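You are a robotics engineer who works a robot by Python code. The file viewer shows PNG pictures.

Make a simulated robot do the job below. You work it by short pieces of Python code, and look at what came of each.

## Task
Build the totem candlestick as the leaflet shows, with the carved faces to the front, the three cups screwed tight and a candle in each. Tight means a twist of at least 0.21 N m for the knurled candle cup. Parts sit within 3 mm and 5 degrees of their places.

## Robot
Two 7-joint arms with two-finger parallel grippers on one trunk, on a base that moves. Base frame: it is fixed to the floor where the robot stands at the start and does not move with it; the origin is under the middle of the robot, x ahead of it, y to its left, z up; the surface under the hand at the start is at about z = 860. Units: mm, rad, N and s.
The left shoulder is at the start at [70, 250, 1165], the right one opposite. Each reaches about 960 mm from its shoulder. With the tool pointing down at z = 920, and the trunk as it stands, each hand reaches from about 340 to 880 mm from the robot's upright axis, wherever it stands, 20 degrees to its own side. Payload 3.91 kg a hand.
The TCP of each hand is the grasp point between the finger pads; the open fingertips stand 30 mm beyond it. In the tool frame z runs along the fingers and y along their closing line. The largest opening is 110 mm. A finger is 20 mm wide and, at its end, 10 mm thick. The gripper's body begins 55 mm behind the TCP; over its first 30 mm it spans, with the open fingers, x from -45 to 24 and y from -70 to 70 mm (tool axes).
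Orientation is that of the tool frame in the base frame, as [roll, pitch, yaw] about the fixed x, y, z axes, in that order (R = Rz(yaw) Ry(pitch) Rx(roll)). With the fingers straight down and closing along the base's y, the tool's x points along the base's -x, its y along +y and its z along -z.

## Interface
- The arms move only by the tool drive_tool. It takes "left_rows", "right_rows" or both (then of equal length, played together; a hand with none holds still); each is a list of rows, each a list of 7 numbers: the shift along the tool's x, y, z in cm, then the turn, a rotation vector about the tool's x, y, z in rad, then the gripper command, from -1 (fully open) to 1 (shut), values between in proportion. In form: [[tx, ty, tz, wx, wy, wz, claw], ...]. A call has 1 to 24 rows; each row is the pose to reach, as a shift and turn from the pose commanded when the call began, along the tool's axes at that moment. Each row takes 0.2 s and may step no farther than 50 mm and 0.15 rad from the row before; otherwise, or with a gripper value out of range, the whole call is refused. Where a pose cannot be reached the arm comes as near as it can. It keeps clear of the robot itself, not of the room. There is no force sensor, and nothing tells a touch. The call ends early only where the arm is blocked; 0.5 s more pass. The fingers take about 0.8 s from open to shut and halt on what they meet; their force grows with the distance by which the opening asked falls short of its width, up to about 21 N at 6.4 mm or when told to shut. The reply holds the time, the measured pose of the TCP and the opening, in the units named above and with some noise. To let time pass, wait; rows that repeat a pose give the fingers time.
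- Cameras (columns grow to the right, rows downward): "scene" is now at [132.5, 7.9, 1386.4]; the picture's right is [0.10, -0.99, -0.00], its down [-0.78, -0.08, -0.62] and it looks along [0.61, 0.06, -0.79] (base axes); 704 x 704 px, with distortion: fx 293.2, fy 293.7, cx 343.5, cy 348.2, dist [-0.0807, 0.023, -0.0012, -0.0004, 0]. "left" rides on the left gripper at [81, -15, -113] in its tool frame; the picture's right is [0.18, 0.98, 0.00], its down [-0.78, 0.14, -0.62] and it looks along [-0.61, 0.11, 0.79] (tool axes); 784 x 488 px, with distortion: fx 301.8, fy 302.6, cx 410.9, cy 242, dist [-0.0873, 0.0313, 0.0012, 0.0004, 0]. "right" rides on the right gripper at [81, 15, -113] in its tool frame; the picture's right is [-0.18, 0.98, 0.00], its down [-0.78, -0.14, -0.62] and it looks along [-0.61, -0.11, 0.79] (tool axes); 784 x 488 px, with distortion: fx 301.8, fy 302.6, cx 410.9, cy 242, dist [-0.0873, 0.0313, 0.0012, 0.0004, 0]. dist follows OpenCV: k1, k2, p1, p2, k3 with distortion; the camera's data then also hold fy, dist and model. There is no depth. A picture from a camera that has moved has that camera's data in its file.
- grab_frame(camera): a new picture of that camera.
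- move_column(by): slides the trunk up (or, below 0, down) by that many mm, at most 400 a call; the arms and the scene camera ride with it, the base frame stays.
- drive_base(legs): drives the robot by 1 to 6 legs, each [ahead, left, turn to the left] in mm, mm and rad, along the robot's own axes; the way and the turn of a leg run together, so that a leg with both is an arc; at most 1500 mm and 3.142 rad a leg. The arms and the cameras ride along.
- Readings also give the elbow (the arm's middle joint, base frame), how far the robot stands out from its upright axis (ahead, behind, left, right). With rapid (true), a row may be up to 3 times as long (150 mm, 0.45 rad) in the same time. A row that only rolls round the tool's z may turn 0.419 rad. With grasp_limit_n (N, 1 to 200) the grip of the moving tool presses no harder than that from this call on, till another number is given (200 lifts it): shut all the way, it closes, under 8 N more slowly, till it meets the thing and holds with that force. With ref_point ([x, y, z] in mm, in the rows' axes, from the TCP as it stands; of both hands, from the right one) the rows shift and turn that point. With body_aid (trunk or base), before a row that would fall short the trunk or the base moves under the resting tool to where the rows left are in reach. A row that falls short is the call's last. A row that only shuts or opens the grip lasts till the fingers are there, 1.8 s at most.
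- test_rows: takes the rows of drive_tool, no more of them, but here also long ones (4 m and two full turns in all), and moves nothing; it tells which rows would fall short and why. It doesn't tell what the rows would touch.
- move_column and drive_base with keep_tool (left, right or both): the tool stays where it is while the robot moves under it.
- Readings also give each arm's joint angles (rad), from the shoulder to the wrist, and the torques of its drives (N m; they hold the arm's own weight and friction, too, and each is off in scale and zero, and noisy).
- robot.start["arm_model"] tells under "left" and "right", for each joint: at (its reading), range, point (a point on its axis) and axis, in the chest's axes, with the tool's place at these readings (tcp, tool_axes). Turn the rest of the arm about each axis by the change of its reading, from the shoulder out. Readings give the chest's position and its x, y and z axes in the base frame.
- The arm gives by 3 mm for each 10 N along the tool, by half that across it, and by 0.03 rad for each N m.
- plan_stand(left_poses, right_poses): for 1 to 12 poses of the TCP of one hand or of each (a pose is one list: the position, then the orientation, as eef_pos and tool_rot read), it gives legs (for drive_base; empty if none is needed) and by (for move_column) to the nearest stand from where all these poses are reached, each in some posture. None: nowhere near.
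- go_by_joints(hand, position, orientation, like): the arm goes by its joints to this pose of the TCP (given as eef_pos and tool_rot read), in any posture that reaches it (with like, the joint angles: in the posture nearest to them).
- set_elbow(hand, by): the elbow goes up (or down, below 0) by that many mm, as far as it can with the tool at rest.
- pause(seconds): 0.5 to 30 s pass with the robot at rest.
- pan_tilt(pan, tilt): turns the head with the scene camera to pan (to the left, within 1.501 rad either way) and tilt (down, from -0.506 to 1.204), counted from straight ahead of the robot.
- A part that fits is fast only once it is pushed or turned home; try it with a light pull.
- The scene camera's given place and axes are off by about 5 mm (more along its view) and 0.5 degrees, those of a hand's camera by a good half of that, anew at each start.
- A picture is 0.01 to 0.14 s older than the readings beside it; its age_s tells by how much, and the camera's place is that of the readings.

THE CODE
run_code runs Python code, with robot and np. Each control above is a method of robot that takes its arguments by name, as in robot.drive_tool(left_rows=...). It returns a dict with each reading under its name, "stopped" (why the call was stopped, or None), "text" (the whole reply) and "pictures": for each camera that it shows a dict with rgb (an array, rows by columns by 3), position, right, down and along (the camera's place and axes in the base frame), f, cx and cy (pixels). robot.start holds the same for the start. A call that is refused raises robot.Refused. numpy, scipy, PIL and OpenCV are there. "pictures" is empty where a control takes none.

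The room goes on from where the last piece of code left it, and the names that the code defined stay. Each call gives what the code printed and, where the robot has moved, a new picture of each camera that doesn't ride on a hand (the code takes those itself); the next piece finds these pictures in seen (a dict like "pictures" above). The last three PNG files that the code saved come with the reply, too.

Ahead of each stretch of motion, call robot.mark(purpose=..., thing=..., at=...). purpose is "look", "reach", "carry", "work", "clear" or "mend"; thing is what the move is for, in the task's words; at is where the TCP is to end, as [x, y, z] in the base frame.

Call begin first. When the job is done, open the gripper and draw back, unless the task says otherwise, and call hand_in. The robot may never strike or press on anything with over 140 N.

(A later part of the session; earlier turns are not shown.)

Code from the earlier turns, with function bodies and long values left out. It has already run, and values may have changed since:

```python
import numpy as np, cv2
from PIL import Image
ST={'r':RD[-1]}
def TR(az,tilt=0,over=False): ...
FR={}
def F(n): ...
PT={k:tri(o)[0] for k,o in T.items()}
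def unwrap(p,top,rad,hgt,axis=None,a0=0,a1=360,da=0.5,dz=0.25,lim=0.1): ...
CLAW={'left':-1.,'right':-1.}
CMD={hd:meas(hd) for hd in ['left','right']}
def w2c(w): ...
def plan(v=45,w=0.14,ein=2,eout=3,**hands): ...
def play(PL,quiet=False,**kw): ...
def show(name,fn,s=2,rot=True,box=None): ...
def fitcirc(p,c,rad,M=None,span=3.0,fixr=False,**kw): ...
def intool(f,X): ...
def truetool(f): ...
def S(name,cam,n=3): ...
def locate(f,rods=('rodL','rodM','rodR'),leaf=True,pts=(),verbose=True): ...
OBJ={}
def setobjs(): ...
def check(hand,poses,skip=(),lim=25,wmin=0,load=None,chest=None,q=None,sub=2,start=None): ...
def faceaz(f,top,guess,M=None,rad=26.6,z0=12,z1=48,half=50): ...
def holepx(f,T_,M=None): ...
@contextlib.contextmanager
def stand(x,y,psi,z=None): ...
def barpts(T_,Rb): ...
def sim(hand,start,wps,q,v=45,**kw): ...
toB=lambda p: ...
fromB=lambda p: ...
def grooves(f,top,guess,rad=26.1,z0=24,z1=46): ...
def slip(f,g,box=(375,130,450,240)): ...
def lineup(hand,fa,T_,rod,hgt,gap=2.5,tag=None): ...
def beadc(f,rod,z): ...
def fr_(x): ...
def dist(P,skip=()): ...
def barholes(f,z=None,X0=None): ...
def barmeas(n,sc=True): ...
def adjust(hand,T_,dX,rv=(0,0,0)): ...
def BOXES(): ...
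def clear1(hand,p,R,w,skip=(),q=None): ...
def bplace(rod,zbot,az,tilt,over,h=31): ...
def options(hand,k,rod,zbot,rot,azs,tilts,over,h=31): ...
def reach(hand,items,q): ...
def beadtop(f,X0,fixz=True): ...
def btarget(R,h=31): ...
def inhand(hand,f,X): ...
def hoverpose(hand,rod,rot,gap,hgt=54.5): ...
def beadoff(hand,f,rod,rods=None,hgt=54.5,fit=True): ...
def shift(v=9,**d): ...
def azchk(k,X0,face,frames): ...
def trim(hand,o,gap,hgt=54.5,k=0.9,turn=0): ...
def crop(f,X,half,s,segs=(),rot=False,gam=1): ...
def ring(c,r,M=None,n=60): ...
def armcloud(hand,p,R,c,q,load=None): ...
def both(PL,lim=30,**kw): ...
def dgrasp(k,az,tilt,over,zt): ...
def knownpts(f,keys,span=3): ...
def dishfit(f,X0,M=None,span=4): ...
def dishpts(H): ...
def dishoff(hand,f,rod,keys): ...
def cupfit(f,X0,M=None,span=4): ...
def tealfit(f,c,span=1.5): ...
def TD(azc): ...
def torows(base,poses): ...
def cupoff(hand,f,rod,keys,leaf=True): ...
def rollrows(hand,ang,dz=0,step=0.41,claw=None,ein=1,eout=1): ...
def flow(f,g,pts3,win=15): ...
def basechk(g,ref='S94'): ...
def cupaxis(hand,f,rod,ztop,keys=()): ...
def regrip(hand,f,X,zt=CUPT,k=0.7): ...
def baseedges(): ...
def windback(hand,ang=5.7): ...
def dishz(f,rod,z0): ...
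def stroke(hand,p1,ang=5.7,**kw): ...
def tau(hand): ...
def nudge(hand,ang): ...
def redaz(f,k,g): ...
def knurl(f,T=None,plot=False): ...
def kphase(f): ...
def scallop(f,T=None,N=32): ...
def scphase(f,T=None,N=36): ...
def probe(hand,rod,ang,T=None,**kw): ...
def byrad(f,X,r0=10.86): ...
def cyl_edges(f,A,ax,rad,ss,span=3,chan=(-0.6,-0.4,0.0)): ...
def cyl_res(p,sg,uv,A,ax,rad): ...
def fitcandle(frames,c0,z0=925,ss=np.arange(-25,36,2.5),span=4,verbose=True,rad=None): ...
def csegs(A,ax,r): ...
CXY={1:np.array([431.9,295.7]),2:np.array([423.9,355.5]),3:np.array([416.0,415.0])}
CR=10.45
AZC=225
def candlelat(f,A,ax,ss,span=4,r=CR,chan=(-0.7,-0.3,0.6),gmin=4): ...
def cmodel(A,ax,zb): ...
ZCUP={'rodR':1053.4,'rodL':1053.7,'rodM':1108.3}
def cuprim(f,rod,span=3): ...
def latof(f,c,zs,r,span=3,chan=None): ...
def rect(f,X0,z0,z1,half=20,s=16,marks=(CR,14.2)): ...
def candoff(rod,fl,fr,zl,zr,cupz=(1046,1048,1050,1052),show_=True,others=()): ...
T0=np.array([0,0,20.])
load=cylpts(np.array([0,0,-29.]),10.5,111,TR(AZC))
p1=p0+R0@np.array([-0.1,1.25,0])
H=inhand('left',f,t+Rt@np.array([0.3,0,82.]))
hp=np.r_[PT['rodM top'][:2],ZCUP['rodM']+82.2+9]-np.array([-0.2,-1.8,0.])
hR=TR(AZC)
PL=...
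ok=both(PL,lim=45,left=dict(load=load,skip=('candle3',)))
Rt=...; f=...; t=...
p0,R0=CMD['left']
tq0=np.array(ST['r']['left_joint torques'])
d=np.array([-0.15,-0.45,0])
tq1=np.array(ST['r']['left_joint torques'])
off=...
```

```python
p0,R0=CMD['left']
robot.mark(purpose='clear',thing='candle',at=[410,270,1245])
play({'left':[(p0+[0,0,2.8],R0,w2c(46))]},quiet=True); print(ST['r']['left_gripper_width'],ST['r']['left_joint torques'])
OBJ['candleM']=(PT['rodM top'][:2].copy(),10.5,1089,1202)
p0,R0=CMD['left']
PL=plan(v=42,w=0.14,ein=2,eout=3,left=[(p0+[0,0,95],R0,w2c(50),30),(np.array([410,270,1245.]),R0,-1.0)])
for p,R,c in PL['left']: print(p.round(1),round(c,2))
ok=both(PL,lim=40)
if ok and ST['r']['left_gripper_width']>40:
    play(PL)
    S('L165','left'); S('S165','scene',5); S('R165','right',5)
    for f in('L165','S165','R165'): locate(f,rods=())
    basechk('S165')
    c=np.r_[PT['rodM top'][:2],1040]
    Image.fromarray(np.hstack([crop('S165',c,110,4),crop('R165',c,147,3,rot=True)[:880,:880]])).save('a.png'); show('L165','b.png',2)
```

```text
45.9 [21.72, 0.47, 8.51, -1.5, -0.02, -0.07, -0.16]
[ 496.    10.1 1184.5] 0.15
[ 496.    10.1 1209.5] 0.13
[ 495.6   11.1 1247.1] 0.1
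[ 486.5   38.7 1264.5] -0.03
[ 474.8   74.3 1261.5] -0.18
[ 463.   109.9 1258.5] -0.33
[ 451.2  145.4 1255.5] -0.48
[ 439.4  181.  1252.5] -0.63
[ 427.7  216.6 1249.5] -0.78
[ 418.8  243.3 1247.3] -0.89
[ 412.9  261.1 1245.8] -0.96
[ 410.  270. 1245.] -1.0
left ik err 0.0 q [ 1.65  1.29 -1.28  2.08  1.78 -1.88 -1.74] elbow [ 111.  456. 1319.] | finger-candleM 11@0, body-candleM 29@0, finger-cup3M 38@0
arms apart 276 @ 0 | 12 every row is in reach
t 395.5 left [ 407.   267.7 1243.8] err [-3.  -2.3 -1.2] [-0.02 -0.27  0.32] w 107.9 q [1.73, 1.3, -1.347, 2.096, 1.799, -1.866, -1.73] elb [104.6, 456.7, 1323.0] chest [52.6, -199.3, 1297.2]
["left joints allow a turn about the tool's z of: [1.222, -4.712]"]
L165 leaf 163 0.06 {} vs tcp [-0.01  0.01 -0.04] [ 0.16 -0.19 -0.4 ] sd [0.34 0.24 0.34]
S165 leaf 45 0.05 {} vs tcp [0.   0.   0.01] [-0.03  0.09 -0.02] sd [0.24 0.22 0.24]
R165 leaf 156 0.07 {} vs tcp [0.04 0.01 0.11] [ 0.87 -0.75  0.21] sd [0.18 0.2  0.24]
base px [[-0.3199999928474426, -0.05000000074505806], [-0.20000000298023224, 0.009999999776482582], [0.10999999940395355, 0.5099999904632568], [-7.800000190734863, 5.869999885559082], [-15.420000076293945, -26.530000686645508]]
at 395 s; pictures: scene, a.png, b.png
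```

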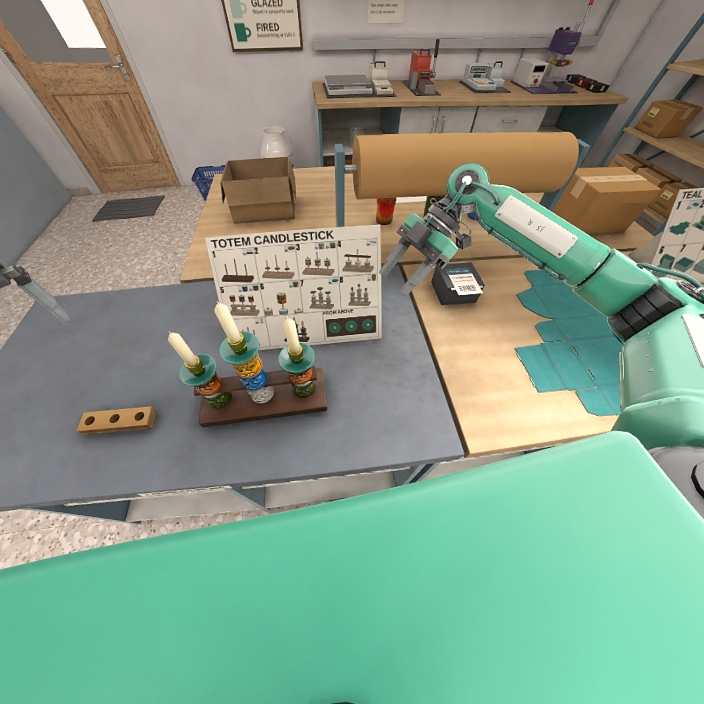

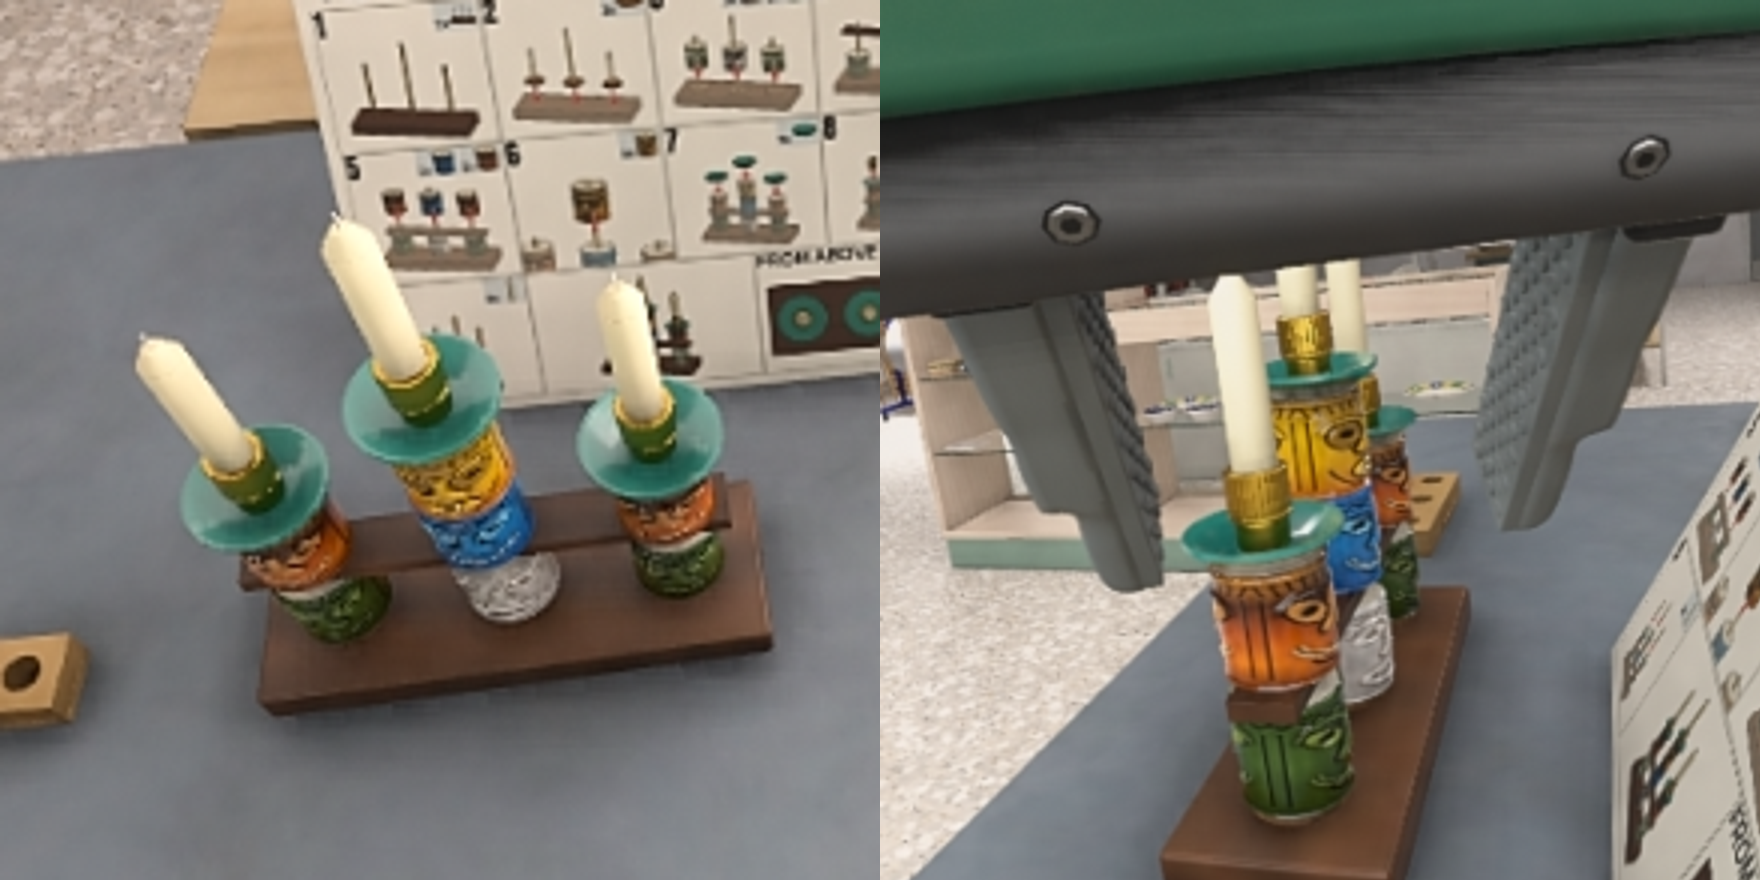

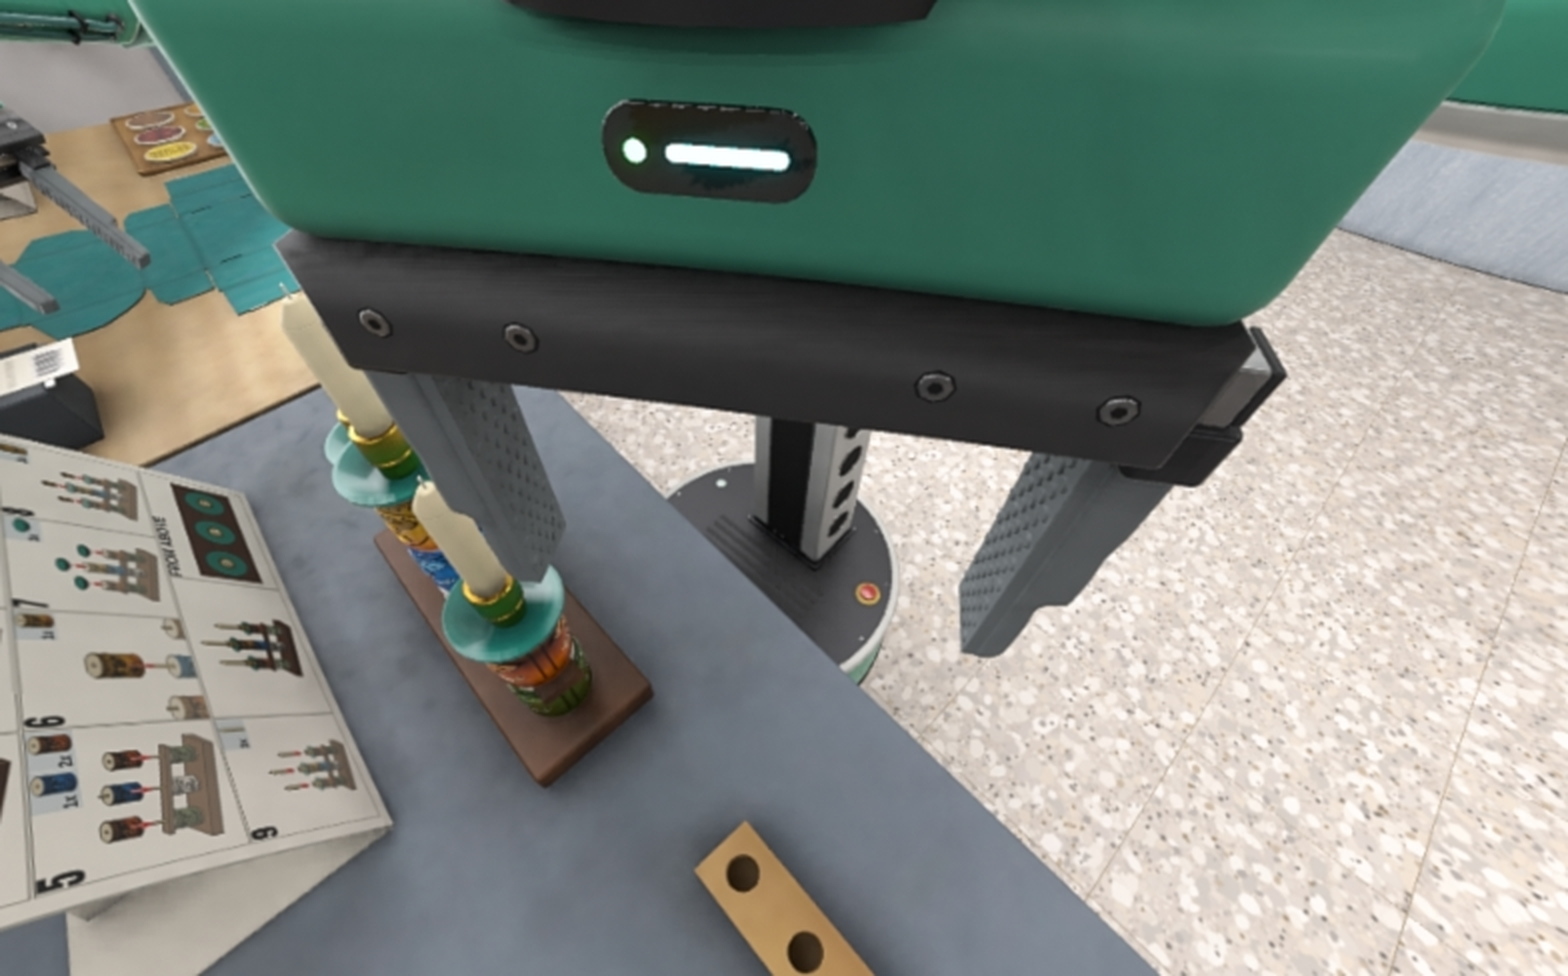

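```python
sg=[]
for rod in('rodL','rodM','rodR'):
    X0=np.r_[PT[rod+' top'][:2],ZCUP[rod]]; zb=ZCUP[rod]-19.2
    sg+=[ring(np.r_[X0[:2],zb+102.3],4.2,n=12),ring(np.r_[X0[:2],zb+93.3],CR,n=30),ring(X0,14.2,n=30)]
sg+=[np.array([PT[k] for k in('base farL','base farR','base nearR','base nearL','leaf BL','leaf BR','leaf TL')])]
sg+=[ring(np.r_[CXY[k],884.3],11.5,n=24) for k in CXY]
Image.fromarray(crop('S165',np.array([470,110,1000.]),160,5,segs=sg)).save('a.png')
Image.fromarray(np.hstack([crop('L165',np.array([488,60,1110.]),110,4,segs=sg,rot=True),crop('R165',np.array([505,-50,1080.]),55,8,segs=sg,rot=True)])).save('b.png')
print(ST['r']['left_gripper_width'],ST['r']['right_gripper_width'])
check('right',[(*CMD['right'],CLAW['right'])],lim=220); check('left',[(*CMD['left'],CLAW['left'])],lim=220);
```

```text
107.9 58.7
right ik err 0.0 q [ 1.15  0.91 -1.06  1.66 -1.12  1.5   1.94] elbow [ 470. -676. 1201.] | body-leaflet 103@0, finger-leaflet 116@0, finger-gussetR 128@0, body-gussetR 136@0, wrist-leaflet 149@0, cam-leaflet 174@0, fore-leaflet 184@0, wrist-gussetR 185@0, finger-dish2R 205@0, finger-candleR 215@0, finger-cup2R 218@0, finger-red2R 220@0
left ik err 0.0 q [ 1.73  1.29 -1.35  2.07  1.79 -1.87 -1.75] elbow [ 110.  456. 1322.] | finger-candleL 124@0, body-candleL 176@0, finger-cup2L 189@0, finger-candleM 199@0, finger-dish2L 203@0, body-candleM 207@0, finger-rodL 218@0
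at 395 s; pictures: a.png, b.png
```

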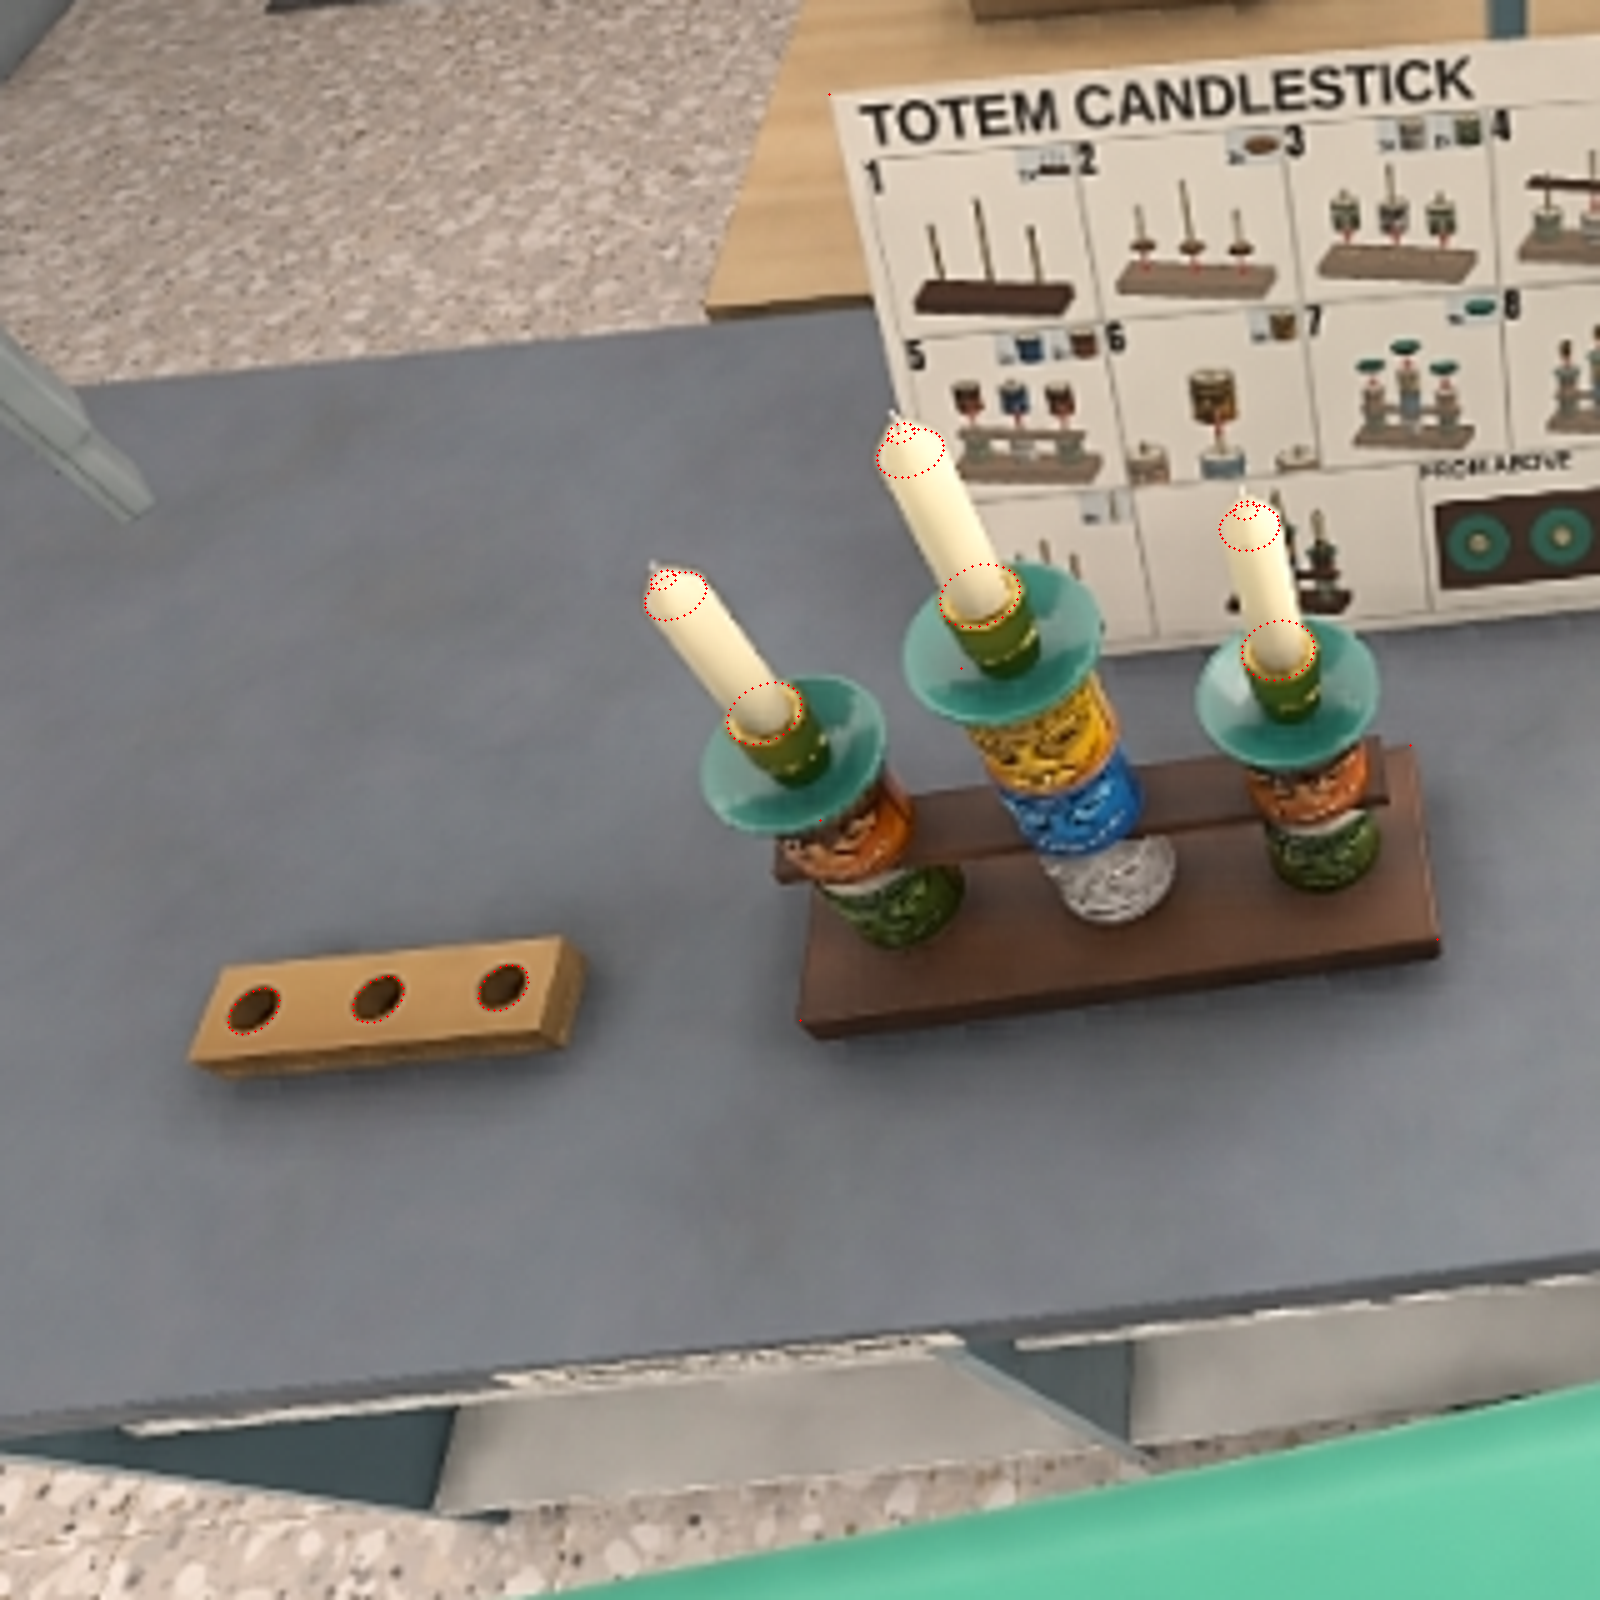

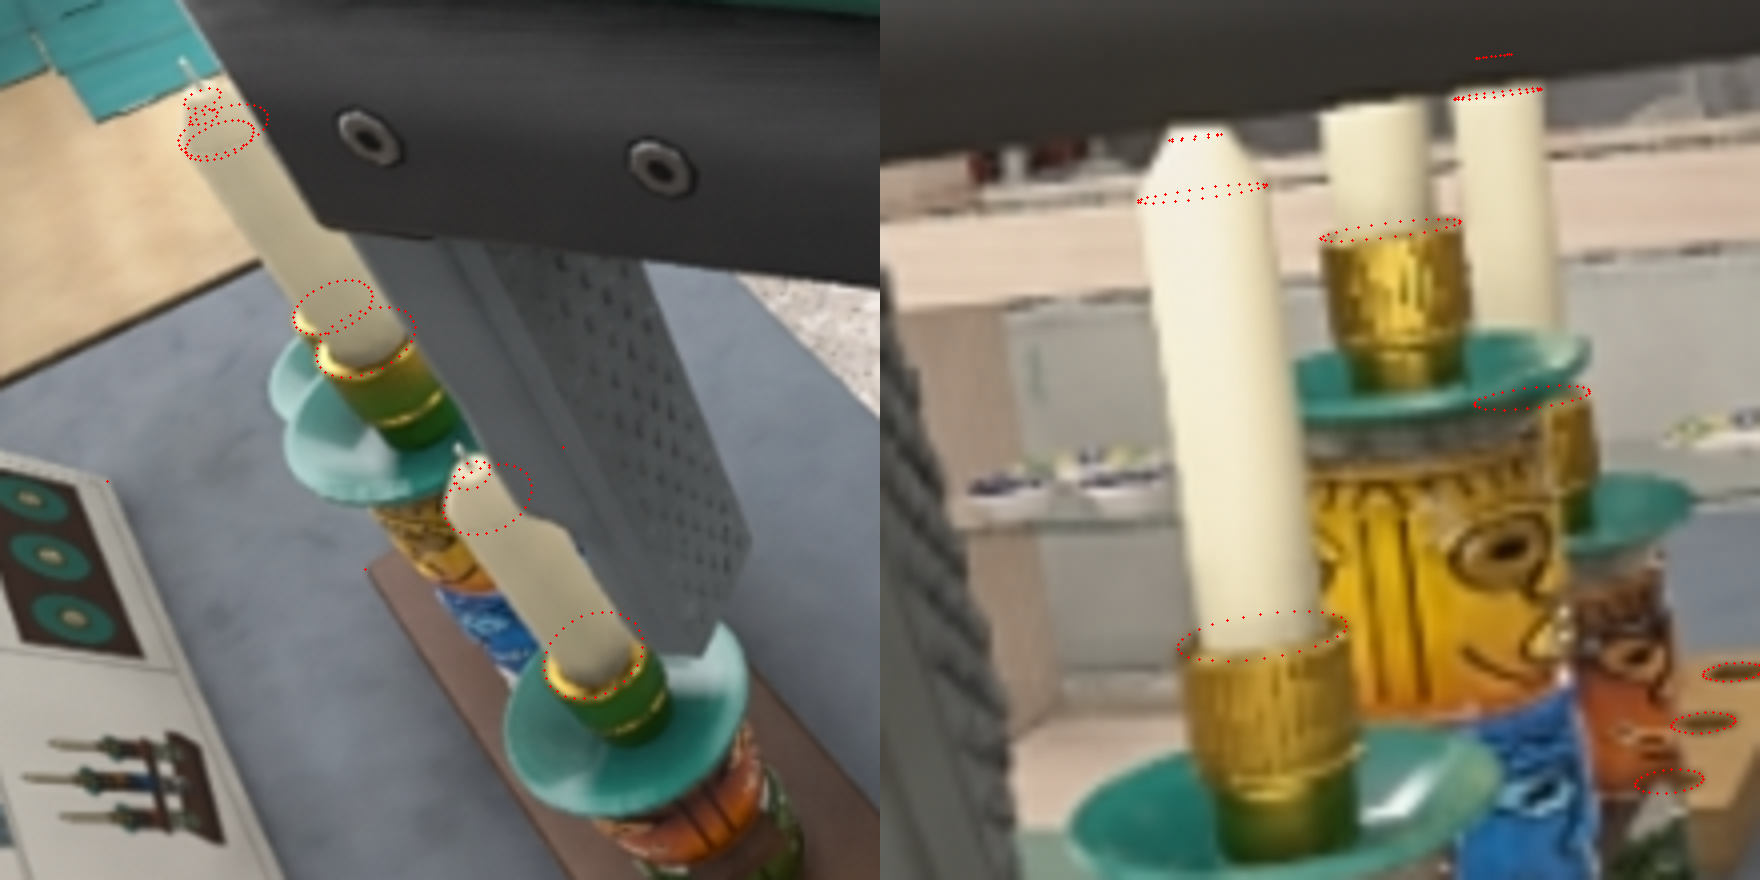

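```python
Z1=945.5
tops={'greenL':('rodL',Z1),'white':('rodM',Z1),'greenR':('rodR',Z1),'redL':('rodL',1012.3),'blue':('rodM',1012.3),'redR':('rodR',1012.3),'yellow':('rodM',1066.8)}
for k,(rod,z) in tops.items():
    top=np.r_[PT[rod+' top'][:2],z]; out=[]
    for f,g in(('S165',189.3),('S94',189.3),('L145',9.3),('L146',9.3)):
        try: out.append((f,)+tuple(float(x) for x in faceaz(f,top,g,z0=24,z1=50)))
        except Exception as e: out.append((f,None))
    print(k,out)
print('grooves (279.3 = square):',grooves('R165',np.r_[PT['rodR top'][:2],1012.3],279.3,z0=30,z1=48),grooves('R165',np.r_[PT['rodR top'][:2],Z1],279.3),grooves('R146',np.r_[PT['rodM top'][:2],1066.8],279.3))
print('grooves (99.3 = square):',grooves('L165',np.r_[PT['rodL top'][:2],1012.3],99.3,z0=30,z1=48),grooves('L158',np.r_[PT['rodM top'][:2],1012.3],99.3,z0=24,z1=46),grooves('L159',np.r_[PT['rodM top'][:2],1066.8],99.3,z0=30,z1=48))
for rod,fs in(('rodL',['S165','L165','R165']),('rodM',['S165','L165','R165']),('rodR',['S165','R165','L162'])):
    A_,ax_,r_=fitcandle(fs,PT[rod+' top'],z0=ZCUP[rod]+35,ss=np.arange(-22,30,2.),span=2,verbose=False); print(rod,(A_[:2]-PT[rod+' top'][:2]).round(2),'lean',np.degrees(ax_[:2]).round(2),round(r_,2))
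```

```text
greenL [('S165', 188.7, 0.41), ('S94', 190.2, 0.64), ('L145', None), ('L146', None)]
white [('S165', 179.3, 0.66), ('S94', 191.3, 0.58), ('L145', None), ('L146', None)]
greenR [('S165', 190.0, 0.54), ('S94', 191.8, 0.44), ('L145', None), ('L146', None)]
redL [('S165', 189.0, 0.62), ('S94', 188.7, 0.57), ('L145', None), ('L146', None)]
blue [('S165', 188.1, 0.62), ('S94', 188.4, 0.52), ('L145', None), ('L146', None)]
redR [('S165', 190.0, 0.46), ('S94', 190.0, 0.57), ('L145', None), ('L146', None)]
yellow [('S165', 188.6, 0.63), ('S94', 190.9, 0.45), ('L145', 18.8, 0.99), ('L146', 3.6, 0.94)]
grooves (279.3 = square): (np.float64(280.3), -0.57) (np.float64(280.3), -0.66) (np.float64(277.4), -0.47)
grooves (99.3 = square): (np.float64(97.6), -0.52) (np.float64(100.1), -0.55) (np.float64(99.5), -0.78)
rodL [-0.58 -0.78] lean [ 0.16 -0.14] 10.65
rodM [-0.31 -0.34] lean [0.76 0.15] 10.61
rodR [ 0.6 -0.4] lean [-0.12 -0.16] 10.56
at 395 s; pictures: none, as the robot has not moved
```

```python
top=np.r_[PT['rodM top'][:2],Z1]
res=[]
for f in [k for k in FR if k[0]=='S' and int(''.join(c for c in k[1:] if c.isdigit()) or 0)>=77]:
    try: res.append((f,)+tuple(float(x) for x in faceaz(f,top,189.3,z0=24,z1=50)))
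    except Exception as e: pass
print(res)
c=top-[0,0,30]
ims=[crop(f,c,20,11) for f in('S94','S116','S165')]+[crop(f,c,20,11,rot=True) for f in('R116','R165')]
rows=[np.hstack([unwrap(F(f),top,26.6,54,None,a0=g-75,a1=g+75,da=0.35,dz=0.16,lim=0.1) for f,g in fs]) for fs in ((('S94',189.3),('S116',189.3),('S160',189.3),('S165',189.3)),(('R116',-30.7),('R165',-30.7),('L157',49.3),('L159',49.3)))]
Image.fromarray(np.hstack(ims)).save('a.png'); Image.fromarray(np.vstack(rows)).save('b.png')
```

```text
[('S77', 178.2, 0.59), ('S82', 191.1, 0.4), ('S86', 190.5, 0.49), ('S91', 191.2, 0.57), ('S92', 191.1, 0.6), ('S94', 191.3, 0.58), ('S95', 181.5, 0.62), ('S100', 181.9, 0.49), ('S102', 183.4, 0.49), ('S114', 179.6, 0.57), ('S116', 179.8, 0.65), ('S124', 178.5, 0.55), ('S128', 191.1, 0.47), ('S129', 179.7, 0.66), ('S131', 179.4, 0.65), ('S132', 192.9, 0.43), ('S140', 190.8, 0.44), ('S145', 179.8, 0.56), ('S146', 179.1, 0.56), ('S147', 179.6, 0.68), ('S149', 179.3, 0.51), ('S155', 178.9, 0.47), ('S157', 189.3, 0.45), ('S160', 193.0, 0.53), ('S162', 189.0, 0.4), ('S165', 179.3, 0.66)]
at 395 s; pictures: b.png
```

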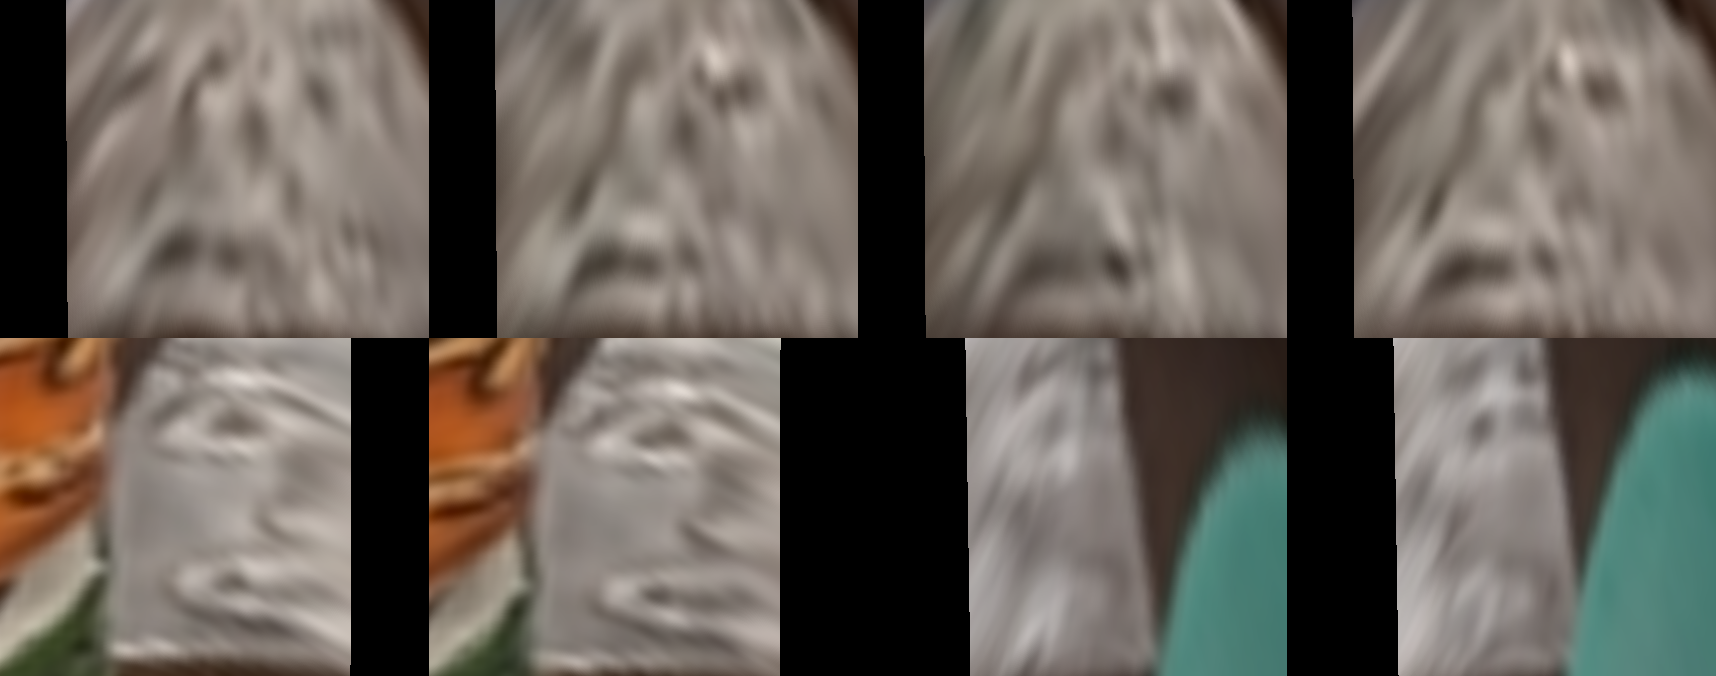

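```python
def uw(f,g): 
    im=unwrap(F(f),top,26.6,54,None,a0=g-75,a1=g+75,da=0.25,dz=0.15,lim=0.1).copy()
    for a in(-33,0,33): im[::6,int((75+a)/0.25)]=(255,0,0)
    im=np.ascontiguousarray(im.astype(np.uint8)); cv2.putText(im,f,(5,20),0,0.7,(255,255,0),2); return im
for f in('L43','L46','L49','L51','L55','L61'): print(f,faceaz(f,top,189.3),end=' ')
Image.fromarray(np.vstack([np.hstack([uw(f,189.3) for f in('L49','L55','L61')]),np.hstack([uw(f,9.3) for f in('R116','R165','L146')])])).save('a.png')
```

```text
L43 (np.float64(191.1), np.float64(0.7)) L46 (np.float64(191.1), np.float64(0.7)) L49 (np.float64(191.1), np.float64(0.67)) L51 (np.float64(192.5), np.float64(0.46)) L55 (np.float64(191.1), np.float64(0.69)) L61 (np.float64(191.1), np.float64(0.68))
at 395 s; pictures: a.png
```

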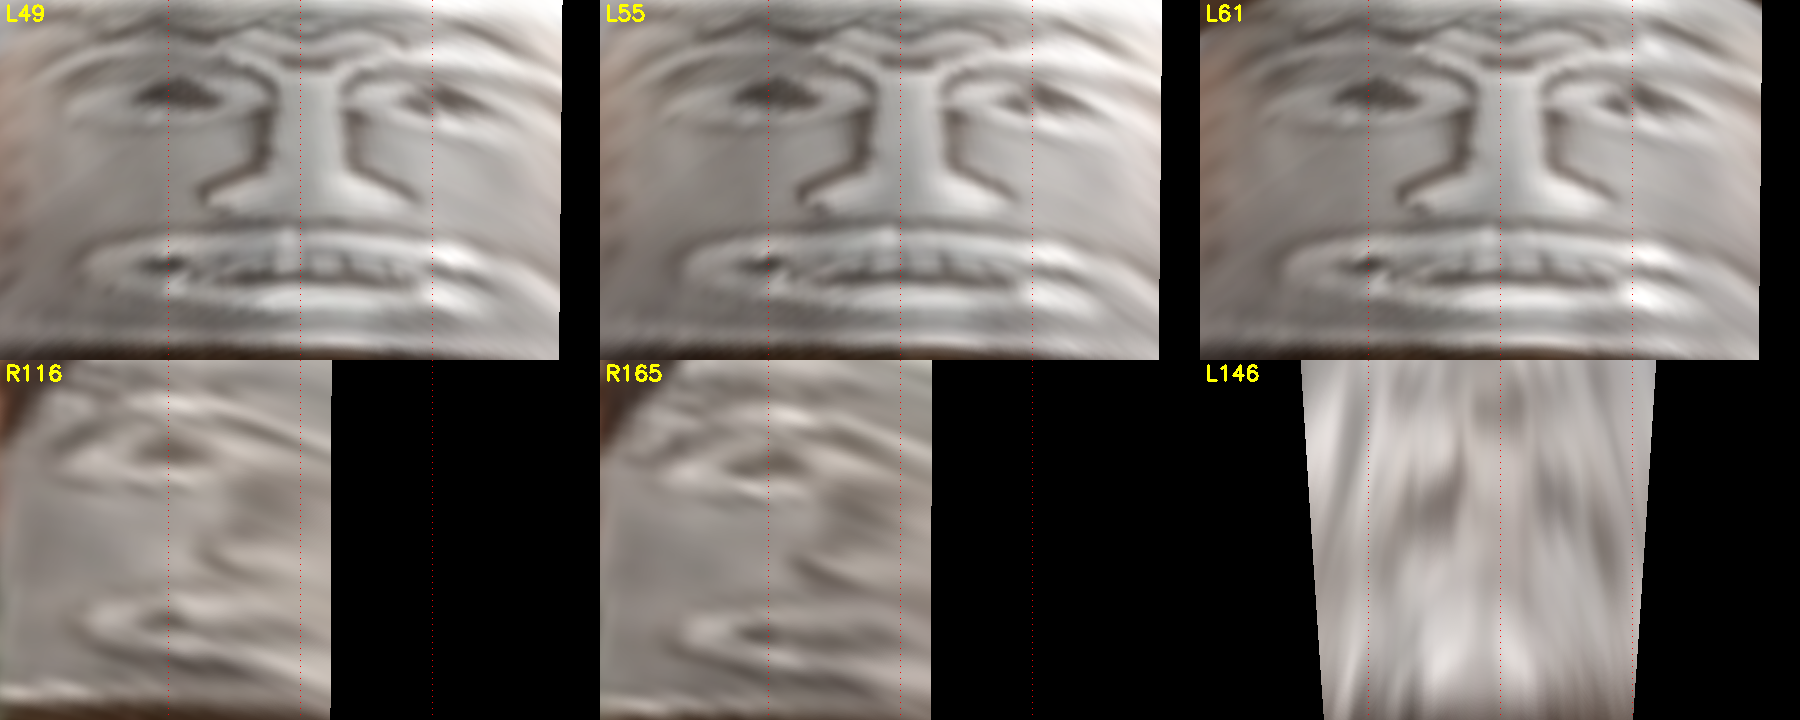

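Request:
hand_in()

```text
Handed in.
```

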